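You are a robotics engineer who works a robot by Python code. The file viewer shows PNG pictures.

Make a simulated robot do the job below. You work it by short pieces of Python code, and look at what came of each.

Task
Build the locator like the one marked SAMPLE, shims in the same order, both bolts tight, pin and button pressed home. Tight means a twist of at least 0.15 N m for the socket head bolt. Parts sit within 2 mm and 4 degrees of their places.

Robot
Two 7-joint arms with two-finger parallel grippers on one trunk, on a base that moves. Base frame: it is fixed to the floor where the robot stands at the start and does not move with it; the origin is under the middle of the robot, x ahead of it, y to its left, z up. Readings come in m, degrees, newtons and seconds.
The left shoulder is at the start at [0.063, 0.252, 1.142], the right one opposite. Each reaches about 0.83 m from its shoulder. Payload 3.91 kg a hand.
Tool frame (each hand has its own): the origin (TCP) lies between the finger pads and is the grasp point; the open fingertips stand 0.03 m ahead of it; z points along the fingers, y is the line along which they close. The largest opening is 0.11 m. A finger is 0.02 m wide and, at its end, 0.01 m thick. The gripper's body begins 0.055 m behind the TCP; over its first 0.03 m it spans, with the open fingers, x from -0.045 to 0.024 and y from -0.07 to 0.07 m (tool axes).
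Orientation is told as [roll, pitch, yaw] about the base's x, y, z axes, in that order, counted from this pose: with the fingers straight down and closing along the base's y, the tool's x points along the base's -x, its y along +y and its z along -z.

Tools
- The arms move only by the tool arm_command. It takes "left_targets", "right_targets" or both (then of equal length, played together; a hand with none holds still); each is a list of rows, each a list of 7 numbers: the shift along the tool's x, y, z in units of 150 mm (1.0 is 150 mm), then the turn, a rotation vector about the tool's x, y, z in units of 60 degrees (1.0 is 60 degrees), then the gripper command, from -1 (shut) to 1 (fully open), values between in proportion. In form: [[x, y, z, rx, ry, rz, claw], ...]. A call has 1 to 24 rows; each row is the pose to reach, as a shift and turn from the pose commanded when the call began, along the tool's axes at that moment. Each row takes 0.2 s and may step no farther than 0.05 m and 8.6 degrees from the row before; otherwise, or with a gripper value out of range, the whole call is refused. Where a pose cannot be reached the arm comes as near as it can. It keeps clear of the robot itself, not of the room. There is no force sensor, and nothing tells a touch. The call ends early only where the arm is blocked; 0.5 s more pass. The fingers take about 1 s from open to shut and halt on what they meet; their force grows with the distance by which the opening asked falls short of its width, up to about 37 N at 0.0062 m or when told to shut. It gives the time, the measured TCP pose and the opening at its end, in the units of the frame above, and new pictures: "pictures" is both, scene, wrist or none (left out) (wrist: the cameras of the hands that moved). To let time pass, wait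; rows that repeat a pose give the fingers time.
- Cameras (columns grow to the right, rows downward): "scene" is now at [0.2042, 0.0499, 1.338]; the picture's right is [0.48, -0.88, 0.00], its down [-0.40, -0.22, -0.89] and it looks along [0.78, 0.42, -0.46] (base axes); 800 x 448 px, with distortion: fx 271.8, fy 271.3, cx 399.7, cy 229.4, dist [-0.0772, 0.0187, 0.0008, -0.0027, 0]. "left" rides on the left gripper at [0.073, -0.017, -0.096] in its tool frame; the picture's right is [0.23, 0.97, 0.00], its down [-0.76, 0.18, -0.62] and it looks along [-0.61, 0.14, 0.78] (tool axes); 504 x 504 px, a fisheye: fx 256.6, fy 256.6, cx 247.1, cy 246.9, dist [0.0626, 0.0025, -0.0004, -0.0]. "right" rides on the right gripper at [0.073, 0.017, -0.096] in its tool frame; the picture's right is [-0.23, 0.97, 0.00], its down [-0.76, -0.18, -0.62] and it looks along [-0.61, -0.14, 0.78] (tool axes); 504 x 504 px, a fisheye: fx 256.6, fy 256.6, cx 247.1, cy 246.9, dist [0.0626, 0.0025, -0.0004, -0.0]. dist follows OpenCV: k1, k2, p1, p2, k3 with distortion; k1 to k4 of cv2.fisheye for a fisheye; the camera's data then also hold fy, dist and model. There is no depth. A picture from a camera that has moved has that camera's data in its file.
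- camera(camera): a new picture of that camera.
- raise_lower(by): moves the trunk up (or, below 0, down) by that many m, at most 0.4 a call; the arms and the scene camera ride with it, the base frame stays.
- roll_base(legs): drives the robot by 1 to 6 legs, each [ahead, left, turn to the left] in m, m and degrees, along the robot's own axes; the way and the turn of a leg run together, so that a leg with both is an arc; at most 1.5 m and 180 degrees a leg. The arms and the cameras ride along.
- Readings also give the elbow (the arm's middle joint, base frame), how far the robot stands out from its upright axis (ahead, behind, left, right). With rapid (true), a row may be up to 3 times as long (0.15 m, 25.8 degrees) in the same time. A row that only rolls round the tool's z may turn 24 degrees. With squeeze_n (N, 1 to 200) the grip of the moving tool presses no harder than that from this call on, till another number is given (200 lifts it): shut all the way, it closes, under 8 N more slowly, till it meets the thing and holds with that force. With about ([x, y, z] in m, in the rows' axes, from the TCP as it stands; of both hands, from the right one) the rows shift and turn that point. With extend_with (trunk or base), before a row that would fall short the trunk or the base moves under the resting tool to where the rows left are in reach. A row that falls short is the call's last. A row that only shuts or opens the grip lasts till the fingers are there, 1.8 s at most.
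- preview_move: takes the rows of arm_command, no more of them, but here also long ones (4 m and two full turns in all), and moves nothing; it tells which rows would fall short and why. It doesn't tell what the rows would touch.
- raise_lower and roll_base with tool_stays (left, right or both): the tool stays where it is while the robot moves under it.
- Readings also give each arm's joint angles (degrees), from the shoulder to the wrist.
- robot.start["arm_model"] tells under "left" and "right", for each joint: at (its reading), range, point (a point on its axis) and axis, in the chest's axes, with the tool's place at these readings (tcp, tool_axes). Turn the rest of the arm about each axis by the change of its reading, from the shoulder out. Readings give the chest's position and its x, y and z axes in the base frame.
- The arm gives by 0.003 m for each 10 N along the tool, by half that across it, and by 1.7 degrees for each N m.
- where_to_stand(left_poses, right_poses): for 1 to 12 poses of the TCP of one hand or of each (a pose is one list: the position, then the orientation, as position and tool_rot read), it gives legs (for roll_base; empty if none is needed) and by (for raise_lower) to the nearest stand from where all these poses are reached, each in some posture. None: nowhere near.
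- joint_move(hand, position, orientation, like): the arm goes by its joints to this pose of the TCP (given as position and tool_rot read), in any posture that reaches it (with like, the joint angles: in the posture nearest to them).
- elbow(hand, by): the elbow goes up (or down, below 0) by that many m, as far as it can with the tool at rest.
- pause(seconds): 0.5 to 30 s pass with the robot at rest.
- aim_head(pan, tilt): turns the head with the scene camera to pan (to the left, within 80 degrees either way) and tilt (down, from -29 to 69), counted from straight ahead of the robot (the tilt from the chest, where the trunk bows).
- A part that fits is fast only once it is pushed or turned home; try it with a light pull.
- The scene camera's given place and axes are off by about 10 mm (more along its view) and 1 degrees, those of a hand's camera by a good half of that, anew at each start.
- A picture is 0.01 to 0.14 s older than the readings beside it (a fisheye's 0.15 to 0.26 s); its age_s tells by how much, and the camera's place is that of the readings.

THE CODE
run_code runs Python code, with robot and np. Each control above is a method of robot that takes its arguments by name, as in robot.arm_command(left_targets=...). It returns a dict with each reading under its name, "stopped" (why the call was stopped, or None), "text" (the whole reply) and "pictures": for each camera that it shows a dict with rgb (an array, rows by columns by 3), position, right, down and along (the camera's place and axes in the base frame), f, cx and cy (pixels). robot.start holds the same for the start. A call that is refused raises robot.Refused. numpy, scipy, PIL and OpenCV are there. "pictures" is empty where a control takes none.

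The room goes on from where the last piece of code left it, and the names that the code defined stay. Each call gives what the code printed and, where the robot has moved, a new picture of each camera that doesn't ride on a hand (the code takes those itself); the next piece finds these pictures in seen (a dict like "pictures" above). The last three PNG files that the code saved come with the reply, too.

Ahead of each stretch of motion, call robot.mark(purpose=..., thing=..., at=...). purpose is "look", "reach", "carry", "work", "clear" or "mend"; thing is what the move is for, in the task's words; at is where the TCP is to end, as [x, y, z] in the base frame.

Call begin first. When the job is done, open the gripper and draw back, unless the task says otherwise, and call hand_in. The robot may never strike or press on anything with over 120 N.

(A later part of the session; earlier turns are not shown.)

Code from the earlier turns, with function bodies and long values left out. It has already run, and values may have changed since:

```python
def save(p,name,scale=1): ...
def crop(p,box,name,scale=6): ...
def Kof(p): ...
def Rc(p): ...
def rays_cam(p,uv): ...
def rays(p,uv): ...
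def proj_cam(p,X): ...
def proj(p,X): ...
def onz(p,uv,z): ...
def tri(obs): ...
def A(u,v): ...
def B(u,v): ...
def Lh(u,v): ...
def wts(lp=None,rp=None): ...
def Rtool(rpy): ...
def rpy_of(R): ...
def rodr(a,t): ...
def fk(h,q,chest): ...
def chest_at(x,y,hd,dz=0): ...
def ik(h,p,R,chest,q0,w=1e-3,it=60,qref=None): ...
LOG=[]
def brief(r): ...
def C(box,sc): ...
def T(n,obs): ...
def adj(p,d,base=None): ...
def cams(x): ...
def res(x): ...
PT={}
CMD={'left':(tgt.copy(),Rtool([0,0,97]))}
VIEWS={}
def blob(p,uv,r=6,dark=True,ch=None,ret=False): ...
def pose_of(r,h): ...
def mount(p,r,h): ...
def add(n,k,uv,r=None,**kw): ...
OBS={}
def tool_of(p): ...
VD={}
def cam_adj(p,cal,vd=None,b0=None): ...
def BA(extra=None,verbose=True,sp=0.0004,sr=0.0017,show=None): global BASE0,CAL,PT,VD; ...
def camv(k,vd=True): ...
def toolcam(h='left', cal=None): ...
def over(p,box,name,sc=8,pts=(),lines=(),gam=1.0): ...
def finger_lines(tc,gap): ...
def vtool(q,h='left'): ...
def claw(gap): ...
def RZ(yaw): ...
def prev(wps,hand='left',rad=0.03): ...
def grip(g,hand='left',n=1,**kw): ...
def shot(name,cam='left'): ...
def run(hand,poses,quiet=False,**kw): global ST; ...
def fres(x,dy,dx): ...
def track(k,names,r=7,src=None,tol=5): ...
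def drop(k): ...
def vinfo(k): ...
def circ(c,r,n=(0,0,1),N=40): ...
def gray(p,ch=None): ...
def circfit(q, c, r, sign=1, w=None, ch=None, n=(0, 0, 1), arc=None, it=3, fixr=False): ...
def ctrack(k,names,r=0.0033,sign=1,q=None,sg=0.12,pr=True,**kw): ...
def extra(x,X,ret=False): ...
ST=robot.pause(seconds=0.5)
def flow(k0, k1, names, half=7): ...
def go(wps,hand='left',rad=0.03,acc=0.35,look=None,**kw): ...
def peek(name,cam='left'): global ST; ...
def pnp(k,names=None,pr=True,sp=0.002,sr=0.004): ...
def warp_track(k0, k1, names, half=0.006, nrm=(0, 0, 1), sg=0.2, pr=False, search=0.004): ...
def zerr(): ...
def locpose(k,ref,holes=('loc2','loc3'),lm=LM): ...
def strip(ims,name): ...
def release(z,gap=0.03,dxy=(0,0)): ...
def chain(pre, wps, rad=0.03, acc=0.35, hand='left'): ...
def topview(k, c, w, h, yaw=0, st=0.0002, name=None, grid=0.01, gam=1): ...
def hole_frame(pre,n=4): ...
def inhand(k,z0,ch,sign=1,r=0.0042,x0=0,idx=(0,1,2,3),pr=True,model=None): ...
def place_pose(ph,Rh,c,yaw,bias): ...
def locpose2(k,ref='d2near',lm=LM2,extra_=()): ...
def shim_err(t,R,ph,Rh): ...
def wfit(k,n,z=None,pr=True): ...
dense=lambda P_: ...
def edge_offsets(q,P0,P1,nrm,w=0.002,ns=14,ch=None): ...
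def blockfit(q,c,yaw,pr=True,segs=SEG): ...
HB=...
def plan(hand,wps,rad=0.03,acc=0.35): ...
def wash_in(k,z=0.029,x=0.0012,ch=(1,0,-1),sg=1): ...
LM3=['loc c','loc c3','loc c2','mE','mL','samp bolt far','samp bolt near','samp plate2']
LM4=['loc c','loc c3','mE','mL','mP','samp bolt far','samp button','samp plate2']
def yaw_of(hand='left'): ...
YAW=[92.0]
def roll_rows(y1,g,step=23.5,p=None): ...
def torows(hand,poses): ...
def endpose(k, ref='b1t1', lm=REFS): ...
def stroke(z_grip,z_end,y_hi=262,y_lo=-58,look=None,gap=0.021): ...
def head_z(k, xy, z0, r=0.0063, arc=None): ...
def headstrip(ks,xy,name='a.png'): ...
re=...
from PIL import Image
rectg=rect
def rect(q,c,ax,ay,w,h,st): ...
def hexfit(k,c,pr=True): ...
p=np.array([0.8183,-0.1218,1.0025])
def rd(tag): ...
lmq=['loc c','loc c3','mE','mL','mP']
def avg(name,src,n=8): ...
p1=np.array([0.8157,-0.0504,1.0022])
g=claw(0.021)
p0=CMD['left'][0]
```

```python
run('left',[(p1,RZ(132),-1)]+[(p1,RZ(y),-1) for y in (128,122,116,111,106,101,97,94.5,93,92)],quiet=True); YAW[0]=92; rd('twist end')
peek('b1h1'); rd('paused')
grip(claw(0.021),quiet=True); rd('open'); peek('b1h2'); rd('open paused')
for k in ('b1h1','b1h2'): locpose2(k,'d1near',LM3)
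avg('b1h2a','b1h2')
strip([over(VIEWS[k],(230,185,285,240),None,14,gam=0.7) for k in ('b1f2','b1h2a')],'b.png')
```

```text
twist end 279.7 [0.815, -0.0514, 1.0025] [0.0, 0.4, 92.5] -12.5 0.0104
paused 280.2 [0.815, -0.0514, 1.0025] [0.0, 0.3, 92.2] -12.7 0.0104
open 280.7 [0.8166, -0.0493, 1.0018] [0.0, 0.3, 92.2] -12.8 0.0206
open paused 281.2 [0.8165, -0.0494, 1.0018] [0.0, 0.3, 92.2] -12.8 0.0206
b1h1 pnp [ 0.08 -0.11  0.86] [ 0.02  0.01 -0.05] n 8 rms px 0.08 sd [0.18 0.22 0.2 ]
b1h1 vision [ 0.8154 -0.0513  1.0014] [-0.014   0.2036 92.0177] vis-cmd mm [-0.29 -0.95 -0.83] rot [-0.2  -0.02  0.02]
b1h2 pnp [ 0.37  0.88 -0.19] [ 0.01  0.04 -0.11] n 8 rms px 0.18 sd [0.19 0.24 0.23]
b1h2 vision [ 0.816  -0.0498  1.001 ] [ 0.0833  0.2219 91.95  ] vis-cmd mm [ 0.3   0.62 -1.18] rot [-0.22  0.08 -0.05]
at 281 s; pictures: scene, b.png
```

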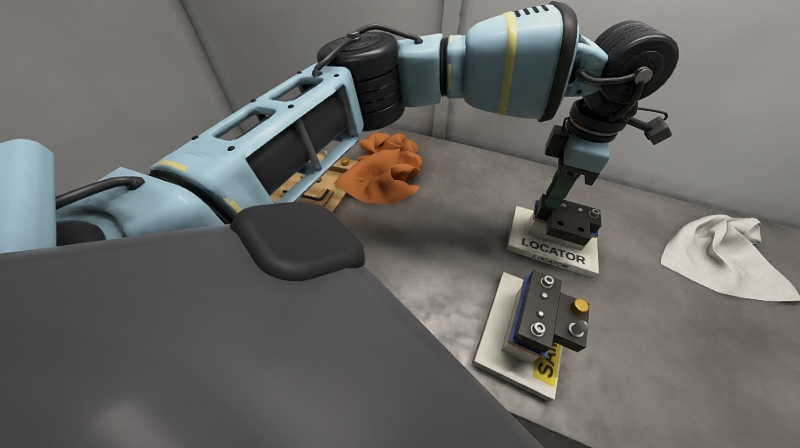

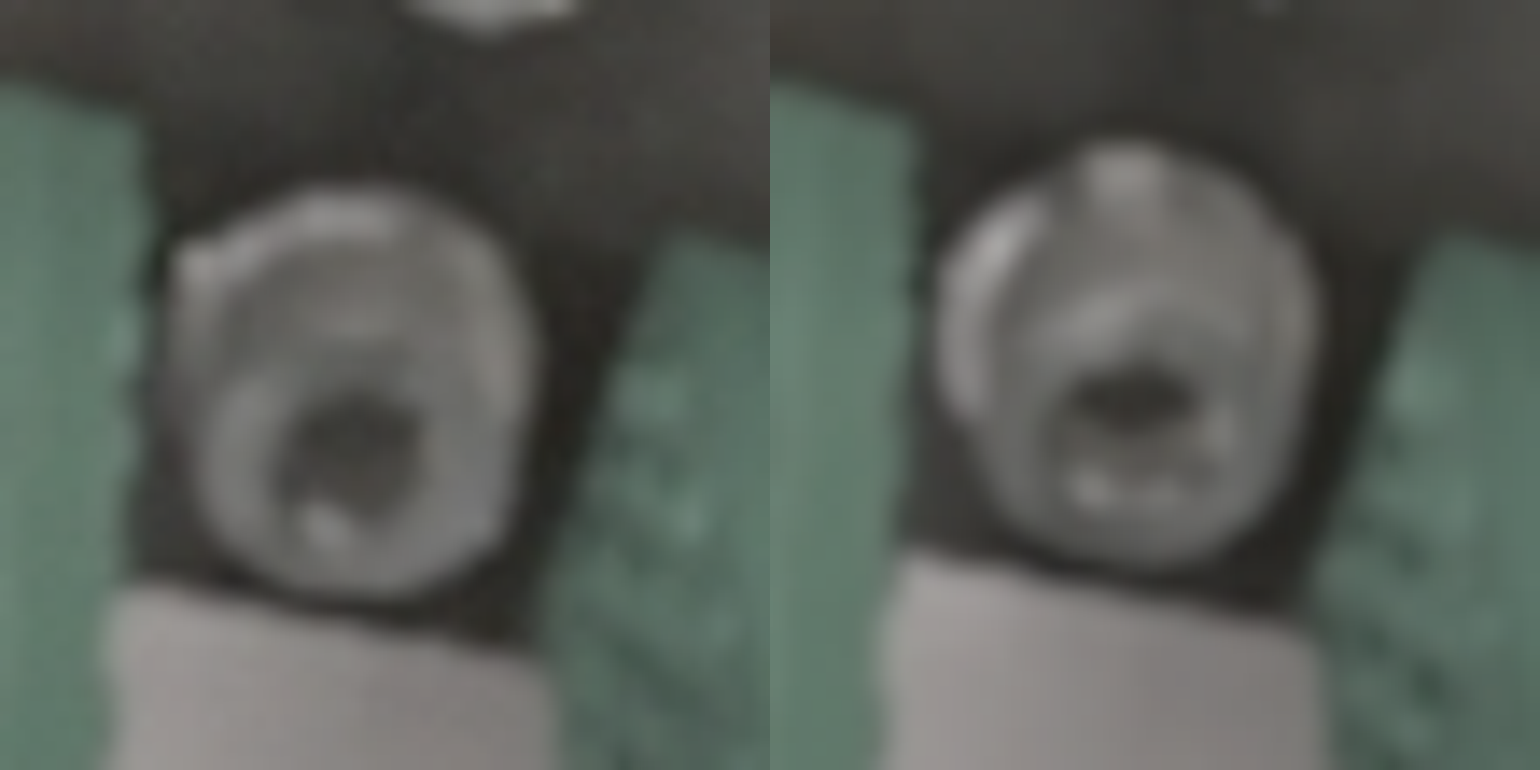

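```python
for h,c,t in LOG[-52:]:
    m=re.search(r'left_tool_rot[^\[]*\[([^\]]*)\]',t); tt=re.search(r'time[^\d]*([\d.]+)',t); gg=re.search(r'left_finger_gap[^\d]*([\d.]+)',t)
    print(tt.group(1),c[0],m.group(1),gg.group(1))
Image.fromarray(np.hstack([rectg(k,np.array([0.8159,-0.0506,0.9766])) for k in ('b1t5o','b1f2','b1h0','b1h2a')])).save('a.png')
```

```text
132.6 [0.5811 0.4715 0.9175] 0.1, 0.2, 96.7 0.0247
133.8 [0.5811 0.4715 0.9175] -0.1, 0.0, 96.7 0.0144
139.3 [ 0.8174 -0.1217  1.0044] 0.2, -0.1, 91.9 0.0143
140.8 [ 0.8181 -0.1219  0.9981] 0.1, 0.0, 91.9 0.0143
141.3 [ 0.8181 -0.1219  0.9981] 0.1, 0.0, 91.9 0.0242
146.9 [0.8002 0.5659 0.9627] -0.1, 0.1, 97.0 0.0242
148.0 [0.7995 0.5666 0.9566] -0.1, 0.1, 97.0 0.0242
148.6 [0.7995 0.5666 0.9566] -0.1, 0.1, 97.0 0.0123
154.3 [ 0.8152 -0.0499  1.049 ] -0.2, 0.0, 92.0 0.0123
156.1 [ 0.815  -0.0504  1.03  ] -0.2, 0.0, 91.9 0.0123
157.2 [ 0.815  -0.0504  1.011 ] -0.2, -0.1, 92.0 0.0123
158.2 [ 0.815  -0.0504  1.003 ] -0.1, -0.1, 91.9 0.0123
160.7 [ 0.815  -0.0504  1.003 ] 0.0, 0.1, -57.8 0.0123
165.7 [ 0.815  -0.0504  1.0046] 0.2, 0.0, -97.8 0.0114
169.4 [ 0.815  -0.0504  1.0028] 0.1, -0.2, -58.4 0.0115
174.3 [ 0.815  -0.0504  1.004 ] -0.2, -0.3, -98.0 0.0114
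177.9 [ 0.815  -0.0504  1.0028] -0.2, -0.1, -58.3 0.0113
182.9 [ 0.815  -0.0504  1.0035] 0.1, 0.1, -97.6 0.0119
186.5 [ 0.815  -0.0504  1.0023] 0.0, -0.1, -58.1 0.0119
191.4 [ 0.815  -0.0504  1.0035] 0.2, 0.1, -97.8 0.0106
195.1 [ 0.815  -0.0504  1.0023] 0.1, -0.1, -57.7 0.0105
196.3 [ 0.815  -0.0504  1.0023] 0.1, -0.2, -57.9 0.0218
199.9 [ 0.8154 -0.0504  1.0008] 0.1, 0.0, 120.2 0.0218
202.7 [ 0.8154 -0.0504  1.0008] 0.2, 0.1, 92.3 0.0115
203.8 [ 0.8154 -0.0504  1.0008] 0.2, 0.2, 92.2 0.021
209.1 [0.7942 0.6119 0.9628] 0.0, 0.1, 96.8 0.0237
210.3 [0.7943 0.6113 0.9569] 0.0, 0.1, 96.8 0.0237
210.9 [0.7943 0.6113 0.9569] 0.0, 0.1, 96.8 0.0123
216.1 [ 0.8182 -0.1219  1.043 ] -0.1, 0.2, 92.2 0.0123
217.9 [ 0.8189 -0.1214  1.03  ] 0.0, 0.3, 92.2 0.0123
219.6 [ 0.8189 -0.1214  1.003 ] 0.2, 0.1, 92.1 0.0122
222.2 [ 0.8189 -0.1214  1.003 ] 0.0, 0.0, -55.2 0.0122
227.1 [ 0.8189 -0.1214  1.0046] 0.0, 0.2, -95.9 0.0116
230.7 [ 0.8189 -0.1214  1.0028] -0.1, 0.3, -54.9 0.0116
235.7 [ 0.8189 -0.1214  1.004 ] 0.0, 0.2, -96.0 0.0117
239.3 [ 0.8189 -0.1214  1.0028] -0.2, 0.2, -55.0 0.0116
244.2 [ 0.8189 -0.1214  1.0035] -0.1, 0.0, -95.8 0.0123
247.9 [ 0.8189 -0.1214  1.0023] -0.3, 0.2, -55.5 0.0123
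252.8 [ 0.8189 -0.1214  1.0035] 0.0, 0.1, -95.9 0.0105
256.4 [ 0.8189 -0.1214  1.0023] -0.2, 0.1, -54.8 0.0105
257.5 [ 0.8189 -0.1214  1.0023] 0.2, 0.0, -55.2 0.0215
261.3 [ 0.8189 -0.1214  1.0008] 0.3, -0.2, 119.7 0.0115
263.7 [ 0.8189 -0.1214  1.0008] 0.1, 0.2, 92.2 0.0118
264.9 [ 0.8189 -0.1214  1.0008] 0.0, 0.2, 92.0 0.0207
267.2 [ 0.8183 -0.1218  1.0025] 0.2, 0.2, 121.8 0.0207
268.2 [ 0.8183 -0.1218  1.0025] 0.2, 0.2, 121.8 0.0114
269.6 [ 0.8183 -0.1218  0.9925] 0.0, 0.5, 121.8 0.0113
272.2 [ 0.8183 -0.1218  1.0025] 0.1, 0.0, 92.6 0.0105
273.6 [ 0.8183 -0.1218  1.0025] -0.2, -0.2, 91.9 0.0208
276.3 [ 0.8157 -0.0504  1.0022] -0.1, 0.0, 131.9 0.0208
279.7 [ 0.8157 -0.0504  1.0022] 0.0, 0.4, 92.5 0.0104
280.7 [ 0.8157 -0.0504  1.0022] 0.0, 0.3, 92.2 0.0206
at 281 s; pictures: a.png
```

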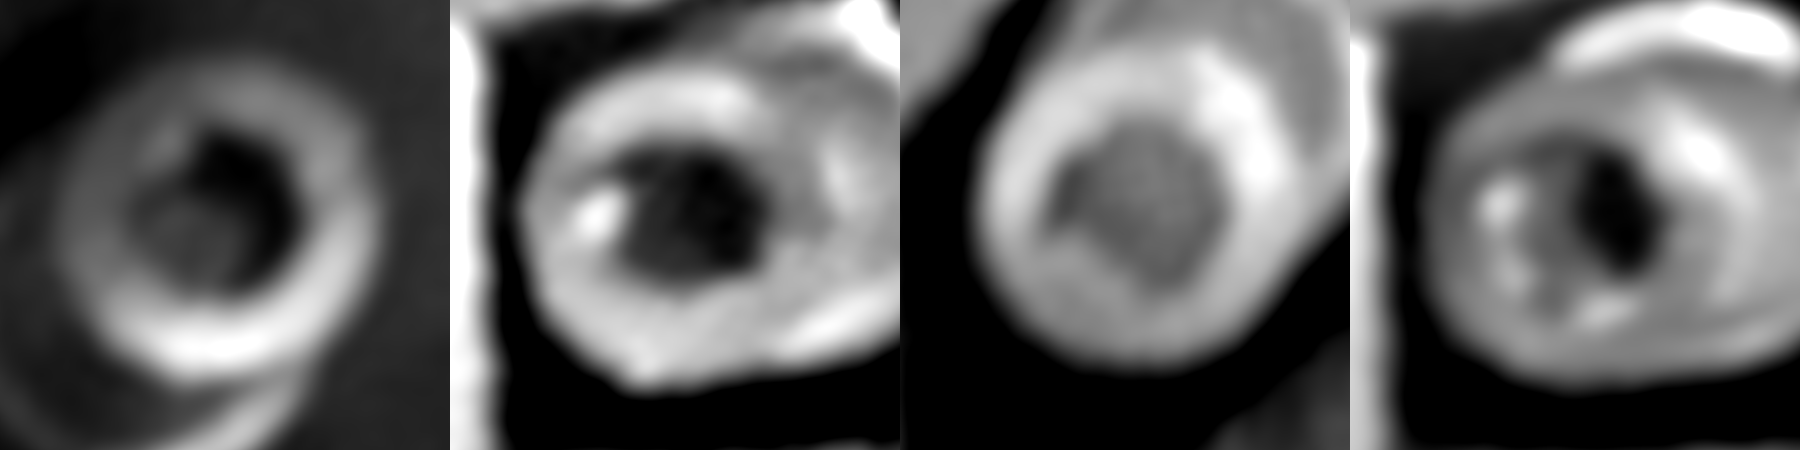

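```python
grip(-1,quiet=True); rd('closed')
run('left',[(p1,RZ(y),-1) for y in (88,82,76,71,66,61,57,54.5,53,52)],quiet=True); YAW[0]=52; rd('twist end')
peek('b1h3'); rd('paused')
peek('b1h4'); rd('paused 2')
strip([over(VIEWS[k],(200,150,320,270),None,6,gam=0.6) for k in ('b1h3',)],'b.png')
```

```text
closed 281.8 [0.8153, -0.0501, 1.002] [0.0, 0.2, 92.2] -12.7 0.0108
twist end 284.1 [0.8153, -0.0504, 1.002] [0.2, 0.1, 52.1] -52.9 0.0118
paused 284.6 [0.8153, -0.0504, 1.002] [0.2, 0.1, 52.1] -52.9 0.0118
paused 2 285.1 [0.8153, -0.0505, 1.002] [0.3, 0.1, 52.0] -53.0 0.0118
at 285 s; pictures: scene, b.png
```

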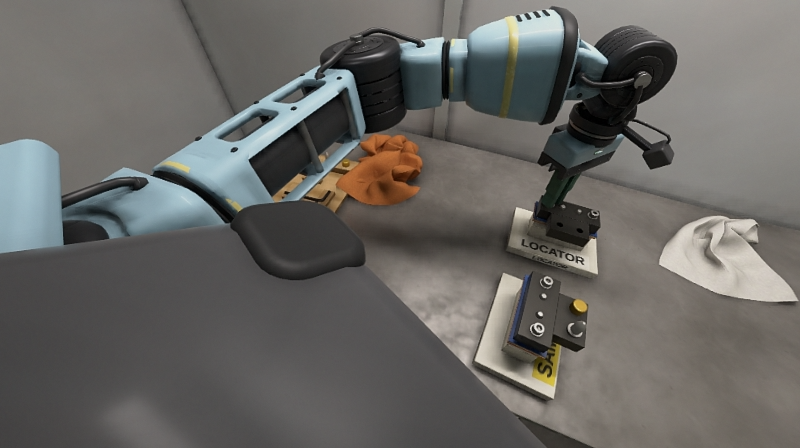

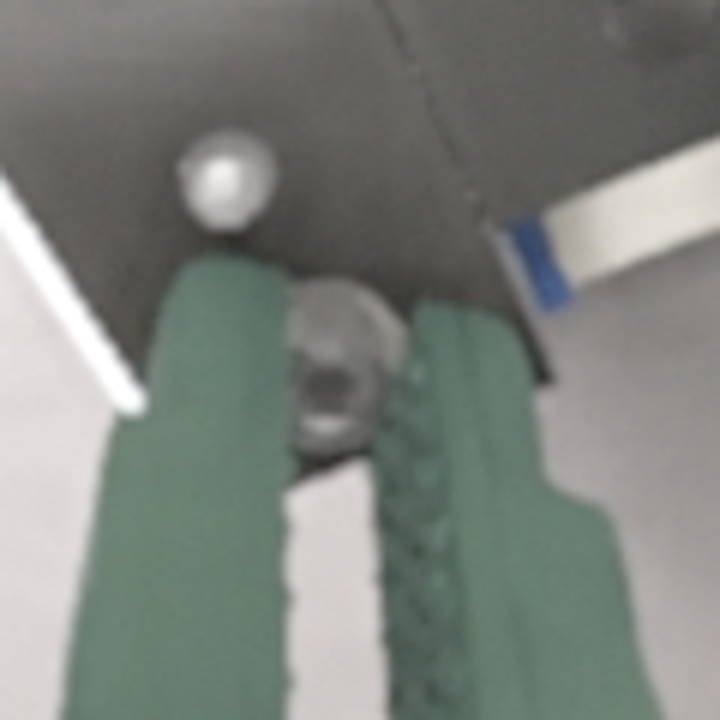

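```python
print(list(VIEWS))
print({n:np.round(PT[n],4).tolist() for n in PT if any(s in n for s in ('pin','but','dowel','samp'))})
print({n:list(OBS[n]) for n in OBS if any(s in n for s in ('pin','but'))})
print(HB)
def around(k,P,h=45,sc=7,**kw):
    u,v=proj(camv(k),np.array(P))[0]; return over(VIEWS[k],(int(u-h),int(v-h),int(u+h),int(v+h)),None,sc,**kw)
for k in VIEWS:
    if VIEWS[k].get('cam')=='left':
        q=camv(k); P=np.array([0.82,0.41,0.91]); d=np.linalg.norm(q['position']-P); uv=proj(q,P)[0]
        if d<0.32: print(k,round(d,3),np.round(uv),np.round(VIEWS[k]['cmd']['left'][0],3))
```

```text
['d1hi', 'S', 'L', 'R', 'S1', 'L1', 'R1', 'S2', 'S3', 'd1g', 'd1g2', 'd1g3', 'd1held', 'd1loc', 'S4', 'd1loc2', 'd1near', 'S5', 'd1in', 'd1pull', 'd1in2', 'd2g', 'd2near', 'S6', 'd2st', 'S7', 'd2st2', 'd2in', 'dows', 'redhi', 'redg', 'redloc', 'redin', 'redon', 'yelhi', 'yelloc', 'yelin', 'yelon', 'bluhi', 'bluloc', 'bluin', 'bluon', 'blkhi', 'blkg', 'blkloc', 'blkin', 'blkon', 'wAhi', 'wAdn', 'wAg', 'wAup', 'wAloc', 'wAon', 'wBhi', 'wBg', 'wBloc', 'wBon', 'b1hi', 'b1g', 'b1loc', 'S8', 'b1in', 'b1t1', 'b1t2', 'b1t3', 'b1t4', 'b1t5', 'b1t5o', 'b1f0', 'b1f1', 'b1f2', 'b2hi', 'b2loc', 'S9', 'b2in', 'b2t1', 'b2t2', 'b2t3', 'b2t4', 'b2t5', 'b2t5o', 'b2f0', 'b2f1', 'b2f2', 'b2f2a', 'b2g0', 'b2g1', 'b2g2', 'b2g3', 'b2g4', 'b2g4a', 'b1h0', 'b1h1', 'b1h2', 'b1h2a', 'b1h3', 'b1h4']
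{'button': [0.8232, 0.3833, 0.9154], 'pin base': [0.8174, 0.4288, 0.9074], 'pin tip': [0.8175, 0.4287, 0.9306], 'dowel1 top': [0.8123, 0.4743, 0.9342], 'dowel1 base': [0.8122, 0.4746, 0.9048], 'dowel2 top': [0.8068, 0.5203, 0.9338], 'dowel2 base': [0.8066, 0.5202, 0.9046], 'samp bolt far': [0.6487, -0.061, 0.9767], 'samp bolt near': [0.5769, -0.0586, 0.9767], 'samp dowel far': [0.6267, -0.0605, 0.9709], 'samp button': [0.6267, -0.1033, 0.9783], 'samp plate': [0.5352, -0.0076, 0.8954], 'samp plate2': [0.6942, -0.0143, 0.8954], 'Hpin': [0.7739, -0.0711, 0.967], 'Hbut': [0.7749, -0.1031, 0.967], 'samp plate3': [0.6934, -0.1215, 0.8954]}
{'button': ['S', 'S1', 'L1', 'd1hi', 'd1g3'], 'pin base': ['S', 'S1', 'L1', 'd1hi', 'd1g3', 'd2g'], 'pin tip': ['S', 'S1', 'L1', 'd1hi', 'd1g3', 'd2g'], 'samp button': ['S', 'S1', 'L1', 'R1', 'S2', 'd1loc2', 'd1near', 'd2near', 'd2in', 'dows', 'd1in', 'd1pull', 'd1in2', 'd2st', 'd2st2', 'redloc', 'redin', 'yelloc', 'bluloc', 'blkloc', 'wBloc', 'wBon', 'b2loc', 'b2in', 'b2f1', 'b2f2', 'b2g3', 'b2g4'], 'Hpin': ['b1t1', 'b1t2', 'b1t3', 'b1t4', 'b1t5', 'b1t5o'], 'Hbut': ['b1t1', 'b1t2', 'b1t3', 'b1t4', 'b1t5', 'b1t5o']}
{'R': array([ 0.8184, -0.1218,  0.967 ]), 'L': array([ 0.8161, -0.0501,  0.967 ]), 'but': array([ 0.7749, -0.1031,  0.967 ]), 'pin': array([ 0.7739, -0.0711,  0.967 ])}
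d1hi 0.217 [287.  80.] [0.82  0.485 1.025]
d1g 0.138 [286.  97.] [0.811 0.476 0.946]
d1g2 0.138 [286.  97.] [0.811 0.476 0.946]
d1g3 0.139 [288.  98.] [0.811 0.476 0.946]
d1held 0.138 [286.  97.] [0.811 0.476 0.946]
d2g 0.142 [312.   9.] [0.806 0.52  0.946]
redhi 0.207 [  9. 152.] [0.652 0.402 0.942]
redg 0.195 [ -9. 161.] [0.652 0.402 0.925]
yelhi 0.265 [-69. -67.] [0.564 0.543 0.939]
bluhi 0.257 [-53. 149.] [0.583 0.394 0.94 ]
blkhi 0.18 [ 182. -101.] [0.724 0.56  0.96 ]
blkg 0.152 [ 162. -141.] [0.724 0.56  0.926]
wAhi 0.136 [118.  43.] [0.729 0.478 0.932]
wAdn 0.125 [104.  42.] [0.729 0.479 0.918]
wAg 0.125 [100.  44.] [0.729 0.479 0.918]
wAup 0.137 [120.  43.] [0.729 0.479 0.934]
wBhi 0.24 [-77.  48.] [0.581 0.47  0.931]
wBg 0.235 [-93.  49.] [0.581 0.472 0.918]
b1hi 0.174 [329. -59.] [0.8   0.566 0.963]
b1g 0.169 [332. -65.] [0.8   0.567 0.957]
b2hi 0.2 [ 347. -127.] [0.794 0.612 0.963]
at 285 s; pictures: none, as the robot has not moved
```

```python
strip([around('d1g3',[0.82,0.41,0.912],h=60,sc=6,gam=0.8),around('wAdn',[0.82,0.425,0.918],h=42,sc=8,gam=0.8)],'a.png')
strip([around('redg',[0.82,0.405,0.918],h=40,sc=8,gam=0.8),around('d1hi',[0.82,0.41,0.912],h=40,sc=8,gam=0.8)],'b.png')
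shot('S10','scene')
strip([around('S10',[0.611,-0.103,0.975],h=35,sc=10,gam=0.8),around('S10',[0.80,-0.085,0.967],h=45,sc=8,gam=0.8)],'c.png')
```

```text
at 285 s; pictures: a.png, b.png, c.png
```

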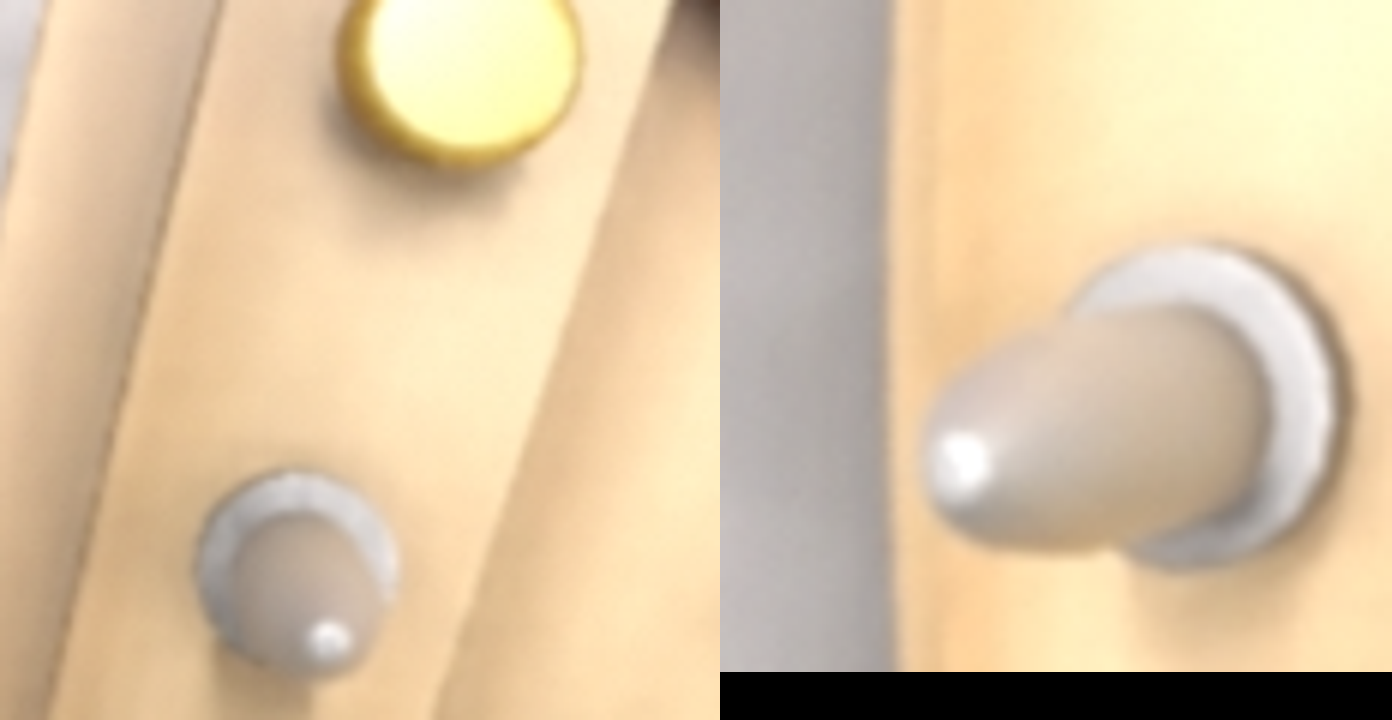

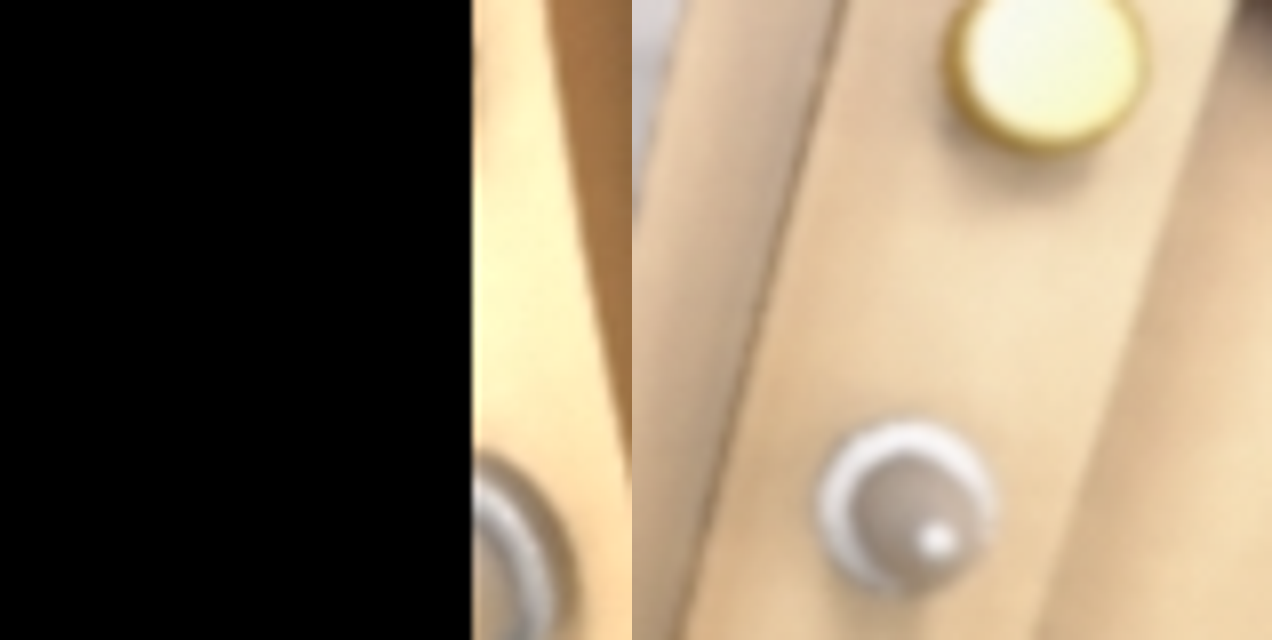

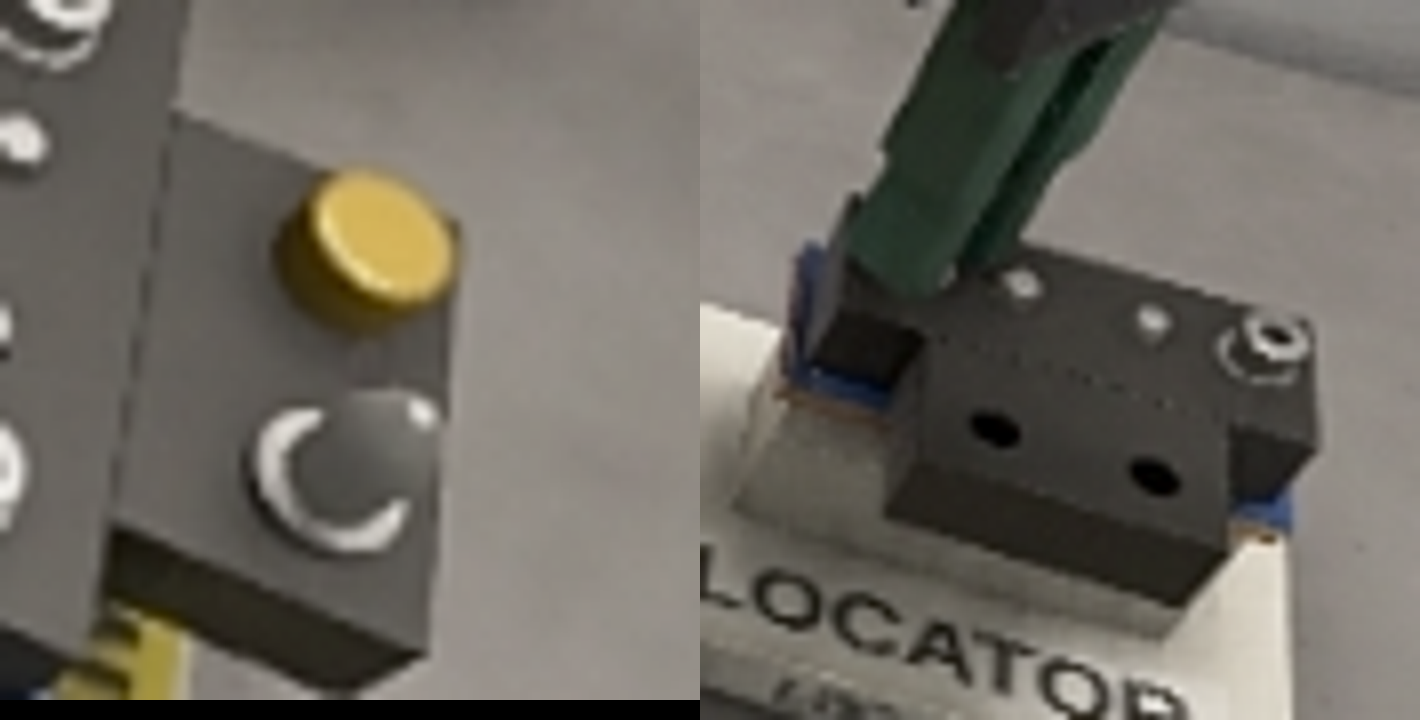

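```python
PB=PT['pin base'].copy()
tgt=np.array([PB[0]-0.0009,PB[1]+0.0003,0.9403])
robot.mark(purpose='clear',thing='first socket head bolt',at=(p1+[0,0,0.02]).tolist())
grip(claw(0.022),quiet=True); rd('open')
robot.mark(purpose='reach',thing='pin',at=tgt.tolist())
g=claw(0.028)
wps=[(p1+[0,0,0.045],RZ(56),claw(0.024),0.15),(np.array([0.817,0.33,1.05]),RZ(92),g,0.28),(tgt+[0,0,0.075],RZ(97),g,0.2),(tgt+[0,0,0.008],RZ(97),g,0.1)]
print(prev(wps,0.03))
go(wps,rad=0.03,look='pinhi'); YAW[0]=97
save(VIEWS['pinhi'],'a.png') if False else over(VIEWS['pinhi'],(0,0,504,504),'a.png',2)
```

```text
open 285.7 [0.8151, -0.0518, 1.0026] [0.3, 0.1, 52.0] -53.0 0.0215
Traceback (most recent call last):
  File "code120", line 8, in <module>
    print(prev(wps,0.03))
          ~~~~^^^^^^^^^^
  File "code22", line 52, in prev
    ps=plan(hand,wps,rad); print(len(ps),'rows')
  File "code72", line 6, in plan
    ps=_plan(hand,wps,rad,acc); f=1.0
  File "code22", line 7, in plan
    p,R=CMD[hand]; g=GRIP[hand]; W=[(p,R,g,0)]
        ~~~^^^^^^
KeyError: 0.03
at 286 s; pictures: scene
```

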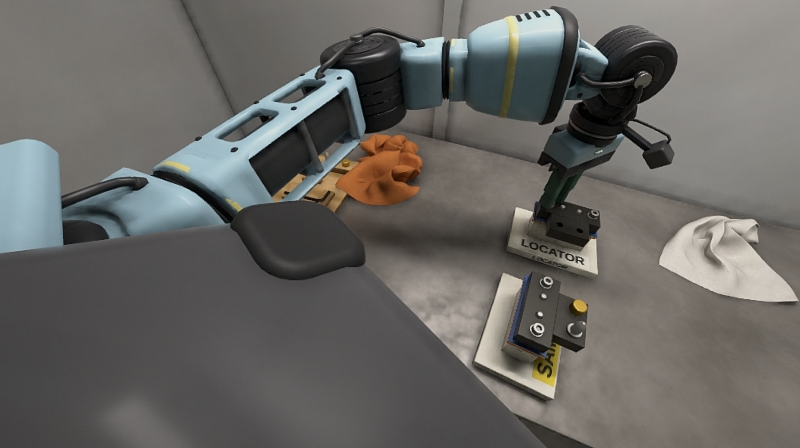

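```python
print(prev(wps,rad=0.03))
go(wps,rad=0.03,look='pinhi'); YAW[0]=97
over(VIEWS['pinhi'],(0,0,504,504),'a.png',2)
```

```text
17 rows
every row is in reach
None
Traceback (most recent call last):
  File "code121", line 2, in <module>
    go(wps,rad=0.03,look='pinhi'); YAW[0]=97
    ~~^^^^^^^^^^^^^^^^^^^^^^^^^^^
  File "code36", line 3, in go
    r=run(hand,plan(hand,wps,rad,acc),**kw)
  File "code23", line 6, in run
    r=robot.arm_command(**{hand+'_targets':torows(hand,ch)},**kw); ST=r
Refused: row 5 steps farther than a row can; nothing moved
at 286 s; pictures: scene
```

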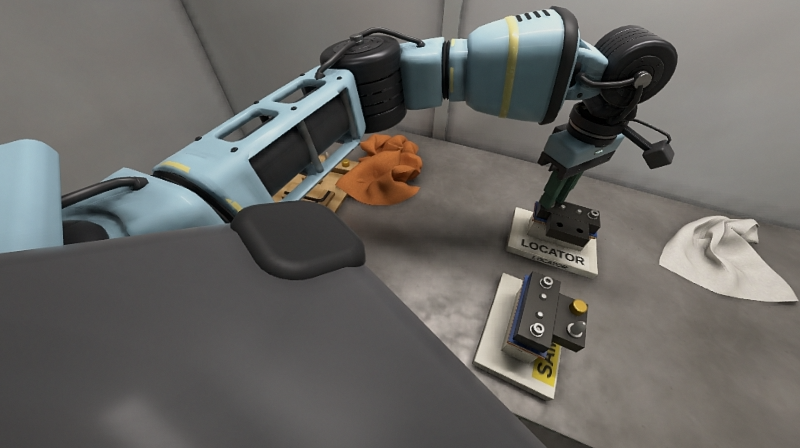

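```python
wps=[(p1+[0,0,0.045],RZ(56),claw(0.024),0.15),(np.array([0.817,0.33,1.05]),RZ(92),g,0.235),(tgt+[0,0,0.075],RZ(97),g,0.2),(tgt+[0,0,0.008],RZ(97),g,0.1)]
go(wps,rad=0.03,look='pinhi'); YAW[0]=97
over(VIEWS['pinhi'],(0,0,504,504),'a.png',2)
```

```text
t=289.7 n=18 cmd=[0.8165 0.4291 0.9483] err_mm=[ 0.6 -0.5 -1.1] rot=[ 0.   0.  -0.3] gap=0.0287 q=[109.8, 90.0, -82.8, 94.6, -90.0, 90.2, -55.9] chz=1.1461
at 290 s; pictures: scene, a.png
```

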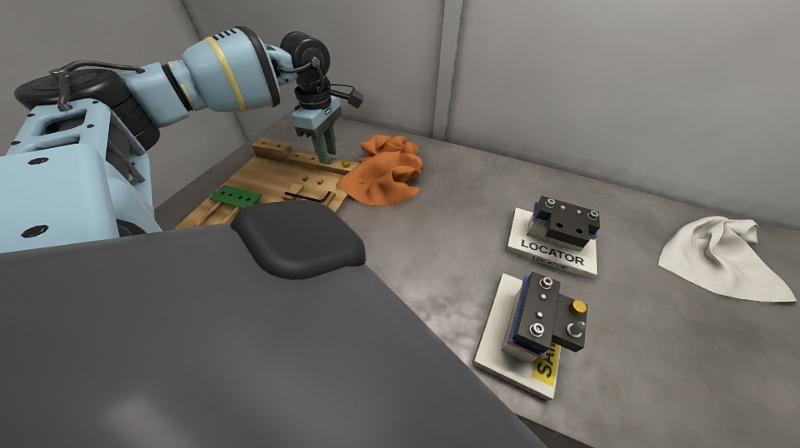

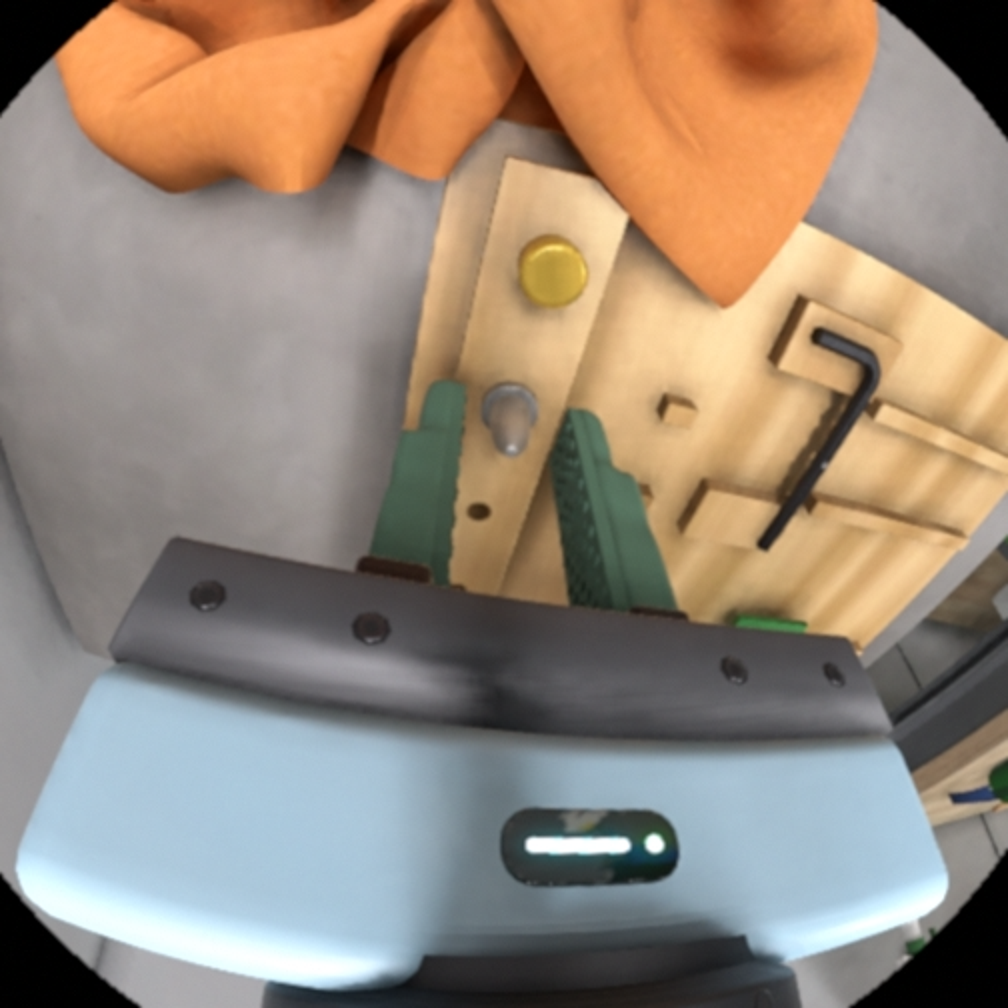

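```python
print([n for n in OBS if 'd1g3' in OBS[n]],[n for n in OBS if 'd1hi' in OBS[n]])
k='pinhi'; q=camv(k)
L=[proj(q,circ(PT['pin base'],0.009)),proj(q,circ(PT['pin base'],0.006)),proj(q,circ(PT['pin base']+[0,0,0.012],0.006)),proj(q,circ(PT['button'],0.009)),proj(q,circ(PT['dowel1 base'],0.0042))]
over(VIEWS[k],(215,105,315,275),'a.png',6,lines=L,pts=[proj(q,PT['pin tip'])[0]])
```

```text
['button', 'pin base', 'pin tip', 'dowel1 top', 'dowel2 top', 'washer A', 'red1', 'red2', 'red3', 'blue3', 'yel0', 'yel1', 'green0', 'green1'] ['button', 'pin base', 'pin tip', 'dowel1 top', 'dowel2 top', 'bolt1', 'bolt2', 'washer A', 'washer B', 'red0', 'red1', 'red2', 'red3', 'blue0', 'blue1', 'blue2', 'blue3', 'yel0', 'yel1', 'yel2', 'green0', 'blk0', 'blk1', 'blk2', 'blk3', 'blk5']
at 290 s; pictures: a.png
```

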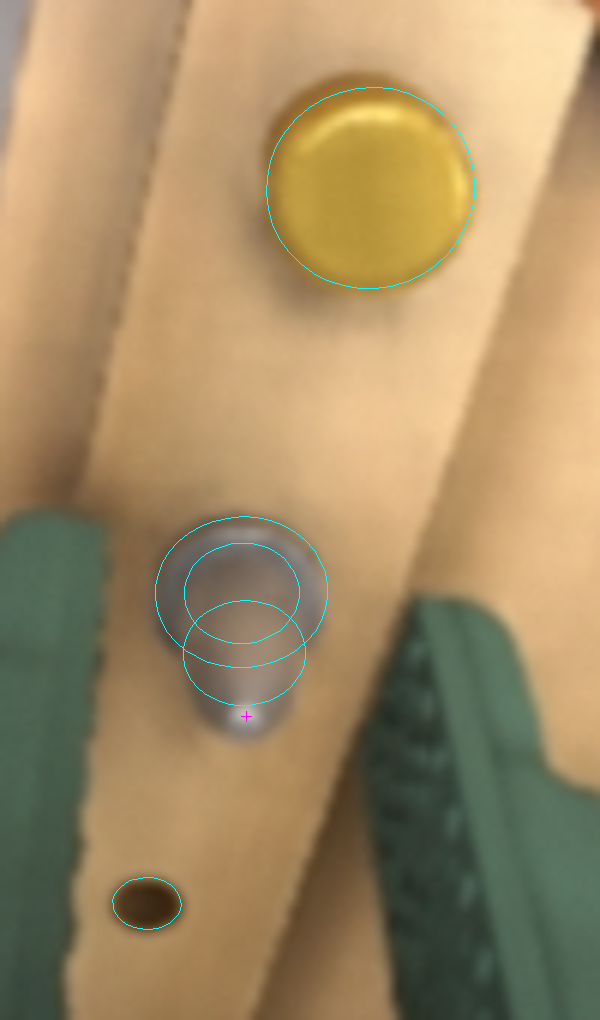

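```python
ctrack(k,['dowel1 base'],r=0.0042,sign=1)
# pin tip highlight and flange
g_=gray(q); u,v=proj(q,PT['pin tip'])[0]; ui,vi=int(round(u)),int(round(v)); w_=g_[vi-3:vi+4,ui-3:ui+4].astype(float); w_=np.clip(w_-np.percentile(w_,55),0,None)
yy,xx=np.mgrid[vi-3:vi+4,ui-3:ui+4]; uvt=np.array([(w_*xx).sum(),(w_*yy).sum()])/w_.sum(); print('tip',uvt-[u,v]); OBS['pin tip'][k]=(uvt,0.3)
print('flange',circfit(q,PT['pin base'],0.009,1,w=0.002,ch=(1,0,-1),arc=(170,370)))
o=circfit(q,PT['button'],0.009,1,w=0.002,ch=(-0.5,0,1),arc=(0,170)); print('button',o)
o=circfit(q,PT['button'],0.0075,-1,w=0.0015,ch=(0,1,0)); print('button top',o)
pnp(k,['dowel1 base','pin tip'],sp=0.001); vinfo(k)
```

```text
pinhi dowel1 base shift mm [-0.01  0.28  0.  ] dia 8.39 res 0.08
tip [ 0.017  -0.5086]
flange (array([0.8175, 0.4291, 0.9074]), np.float64(0.008858802405738577), np.float64(0.1947229710475189))
button (array([0.823 , 0.3837, 0.9154]), np.float64(0.009127465042022304), np.float64(0.0603723563286588))
button top (array([0.823 , 0.3834, 0.9154]), np.float64(0.008054014379456834), np.float64(0.12770478138110844))
pinhi pnp [-0.19  0.49 -0.45] [-0.24 -0.03 -0.01] n 2 rms px 0.14 sd [0.26 0.52 0.78]
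pinhi vision [0.8175 0.4293 0.947 ] [-0.0543  0.2365 96.6712] vis-cmd mm [ 1.01  0.17 -1.26] rot [-0.23 -0.08 -0.33]
at 290 s; pictures: none, as the robot has not moved
```

```python
pg=np.array([0.8165,0.4287,0.9406])
run('left',[(pg+[0,0.0001,0.0035],RZ(97),claw(0.022)),(pg,RZ(97),claw(0.02)),(pg,RZ(97),-1)])
peek('ping'); k='ping'; q=camv(k)
ctrack(k,['dowel1 base'],r=0.0042,sign=1)
o=circfit(q,PT['button'],0.009,1,w=0.002,ch=(-0.5,0,1),arc=(0,170)); print(o)
warp_track('pinhi',k,['button'],half=0.012,pr=True)
pnp(k,['dowel1 base','button'],sp=0.001); vinfo(k); q=camv(k)
L=[proj(q,circ(PT['pin base'],0.009)),proj(q,circ(PT['button'],0.009)),proj(q,circ(PT['dowel1 base'],0.0042))]
over(VIEWS[k],(215,105,315,285),'a.png',6,lines=L,pts=[proj(q,PT['pin tip'])[0]])
```

```text
t=291.4 n=3 cmd=[0.8165 0.4287 0.9406] err_mm=[ 1.1  0.  -0.1] rot=[ 0.   0.  -0.3] gap=0.0102 q=[109.1, 89.8, -83.2, 94.6, -90.1, 89.0, -55.7] chz=1.1461  
ping dowel1 base shift mm [-1.05  0.06  0.  ] dia 9.32 res 0.34
(array([0.8221, 0.3835, 0.9154]), np.float64(0.009421425294343881), np.float64(0.06415483731533542))
button [-0.71 -0.19  0.  ] 0.99
ping pnp [ 0.77  0.29 -0.34] [-0.04 -0.04 -0.16] n 2 rms px 0.02 sd [0.16 0.14 0.41]
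ping vision [0.8179 0.4282 0.9401] [ 0.0407  0.0323 96.5959] vis-cmd mm [ 1.36 -0.53 -0.5 ] rot [-0.04  0.04 -0.4 ]
at 292 s; pictures: scene, a.png
```

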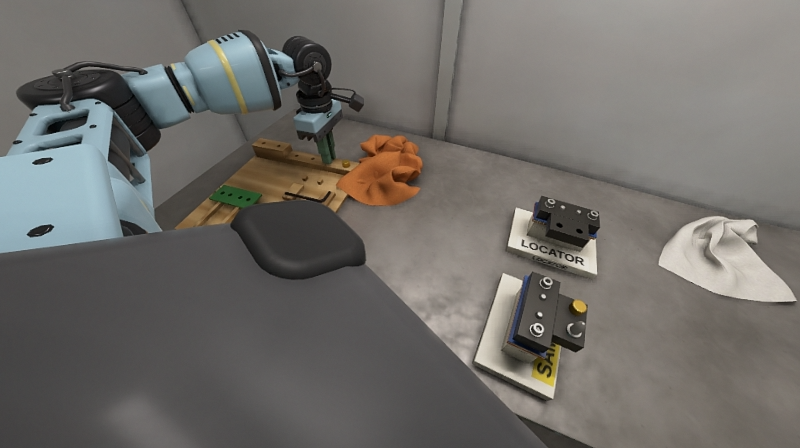

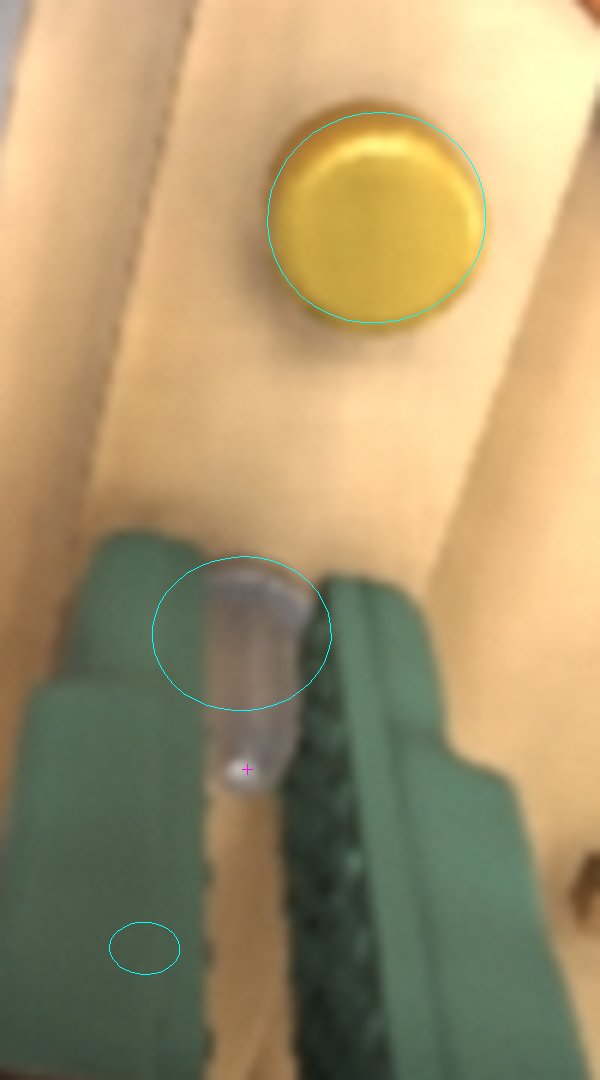

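```python
OBS['dowel1 base'].pop('ping',None)
hp=HB['pin']; ph=np.array([hp[0]-0.0006,hp[1]-0.0003,1.030])
robot.mark(purpose='carry',thing='pin',at=[float(ph[0]),float(ph[1]),1.002])
wps=[(pg+[0,0,0.028],RZ(97),-1,0.06),(pg+[0,0,0.10],RZ(97),-1,0.16),(np.array([0.80,0.30,1.062]),RZ(95),-1,0.2),(ph+[0,0,0.035],RZ(92),-1,0.22),(ph,RZ(92),-1,0.08)]
prev(wps,rad=0.02)
go(wps,rad=0.02,look='pinloc'); YAW[0]=92
k='pinloc'; locpose2(k,'blkon',LM3); q=camv(k)
over(VIEWS[k],(180,100,340,290),'a.png',6,gam=0.7,lines=[proj(q,circ(HB[n],0.005)) for n in ('pin','but')])
```

```text
20 rows
every row is in reach
t=296.4 n=20 cmd=[ 0.7733 -0.0714  1.03  ] err_mm=[-1.3 -0.   0.1] rot=[0.1 0.  0.2] gap=0.0102 q=[124.9, 23.8, -87.5, 83.2, -83.3, 96.7, -5.3] chz=1.1456  
miss loc c3 0.77
miss loc c2 0.58
miss samp plate2 -0.07
pinloc pnp [-0.5  -1.25  0.3 ] [ 0.01  0.12 -0.13] n 5 rms px 0.14 sd [0.35 0.42 0.38]
pinloc vision [ 0.7738 -0.072   1.0299] [ 0.1742 -0.1526 91.9012] vis-cmd mm [ 0.52 -0.58 -0.1 ] rot [ 0.15  0.18 -0.1 ]
at 297 s; pictures: scene, a.png
```

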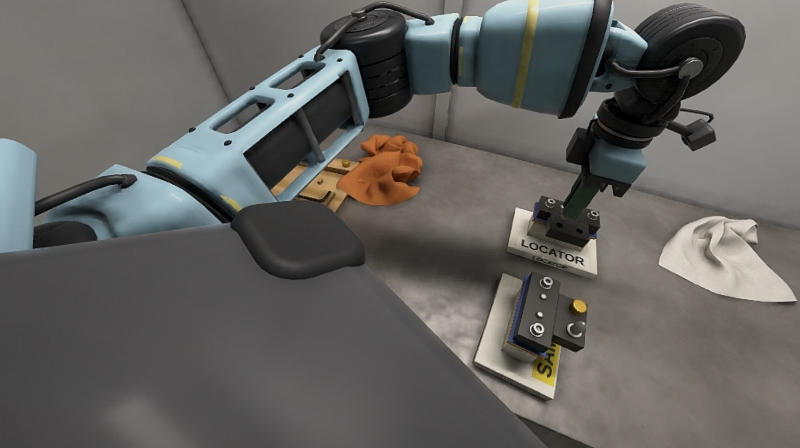

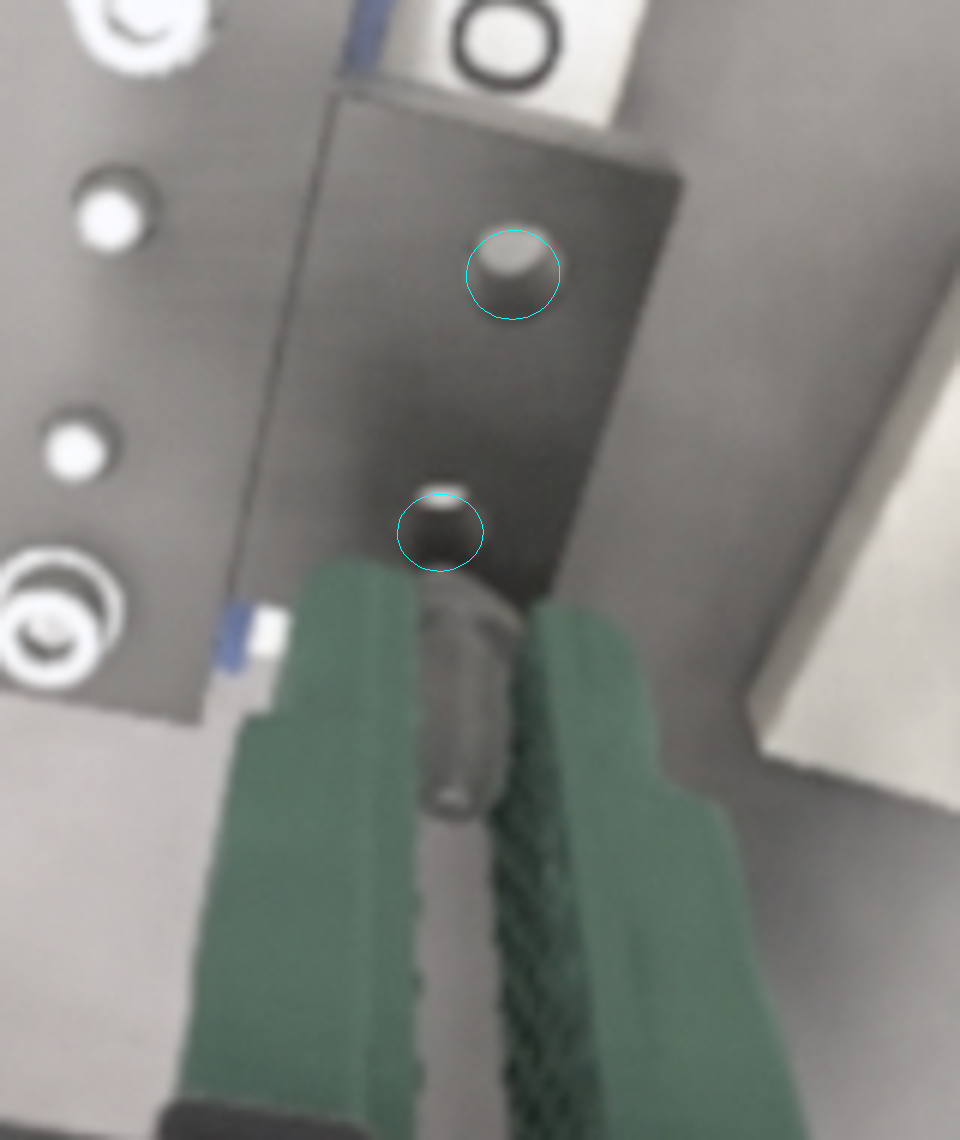

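```python
avg('pinloca','pinloc',10); k='pinloca'; q=camv(k)
def stretch(k,box,sc,lo,hi,lines=(),pts=()):
    p=dict(VIEWS[k]); p['rgb']=np.clip((p['rgb'].astype(float)-lo)/(hi-lo)*255,0,255).astype(np.uint8)
    return over(p,box,None,sc,lines=list(lines),pts=list(pts))
tc=toolcam()
Lp=[proj(tc,circ([0,-0.0003,z],r)) for z,r in ((0.0327,0.009),(0.035,0.009),(0.047,0.005))]
strip([stretch(k,(225,170,285,245),12,20,110),stretch(k,(225,170,285,245),12,20,110,lines=Lp+[proj(q,circ(HB['pin'],0.005))],pts=[proj(tc,np.array([0,-0.0003,0.0095]))[0]])],'a.png')
ims=[robot.camera(camera='scene')['pictures']['scene']['rgb'].astype(np.float32) for _ in range(6)]
shot('S11','scene'); VIEWS['S11']['rgb']=np.mean(ims,0).astype(np.uint8)
stretch('S11',(535,185,605,255),12,10,140).save('b.png')
```

```text
at 297 s; pictures: a.png, b.png
```

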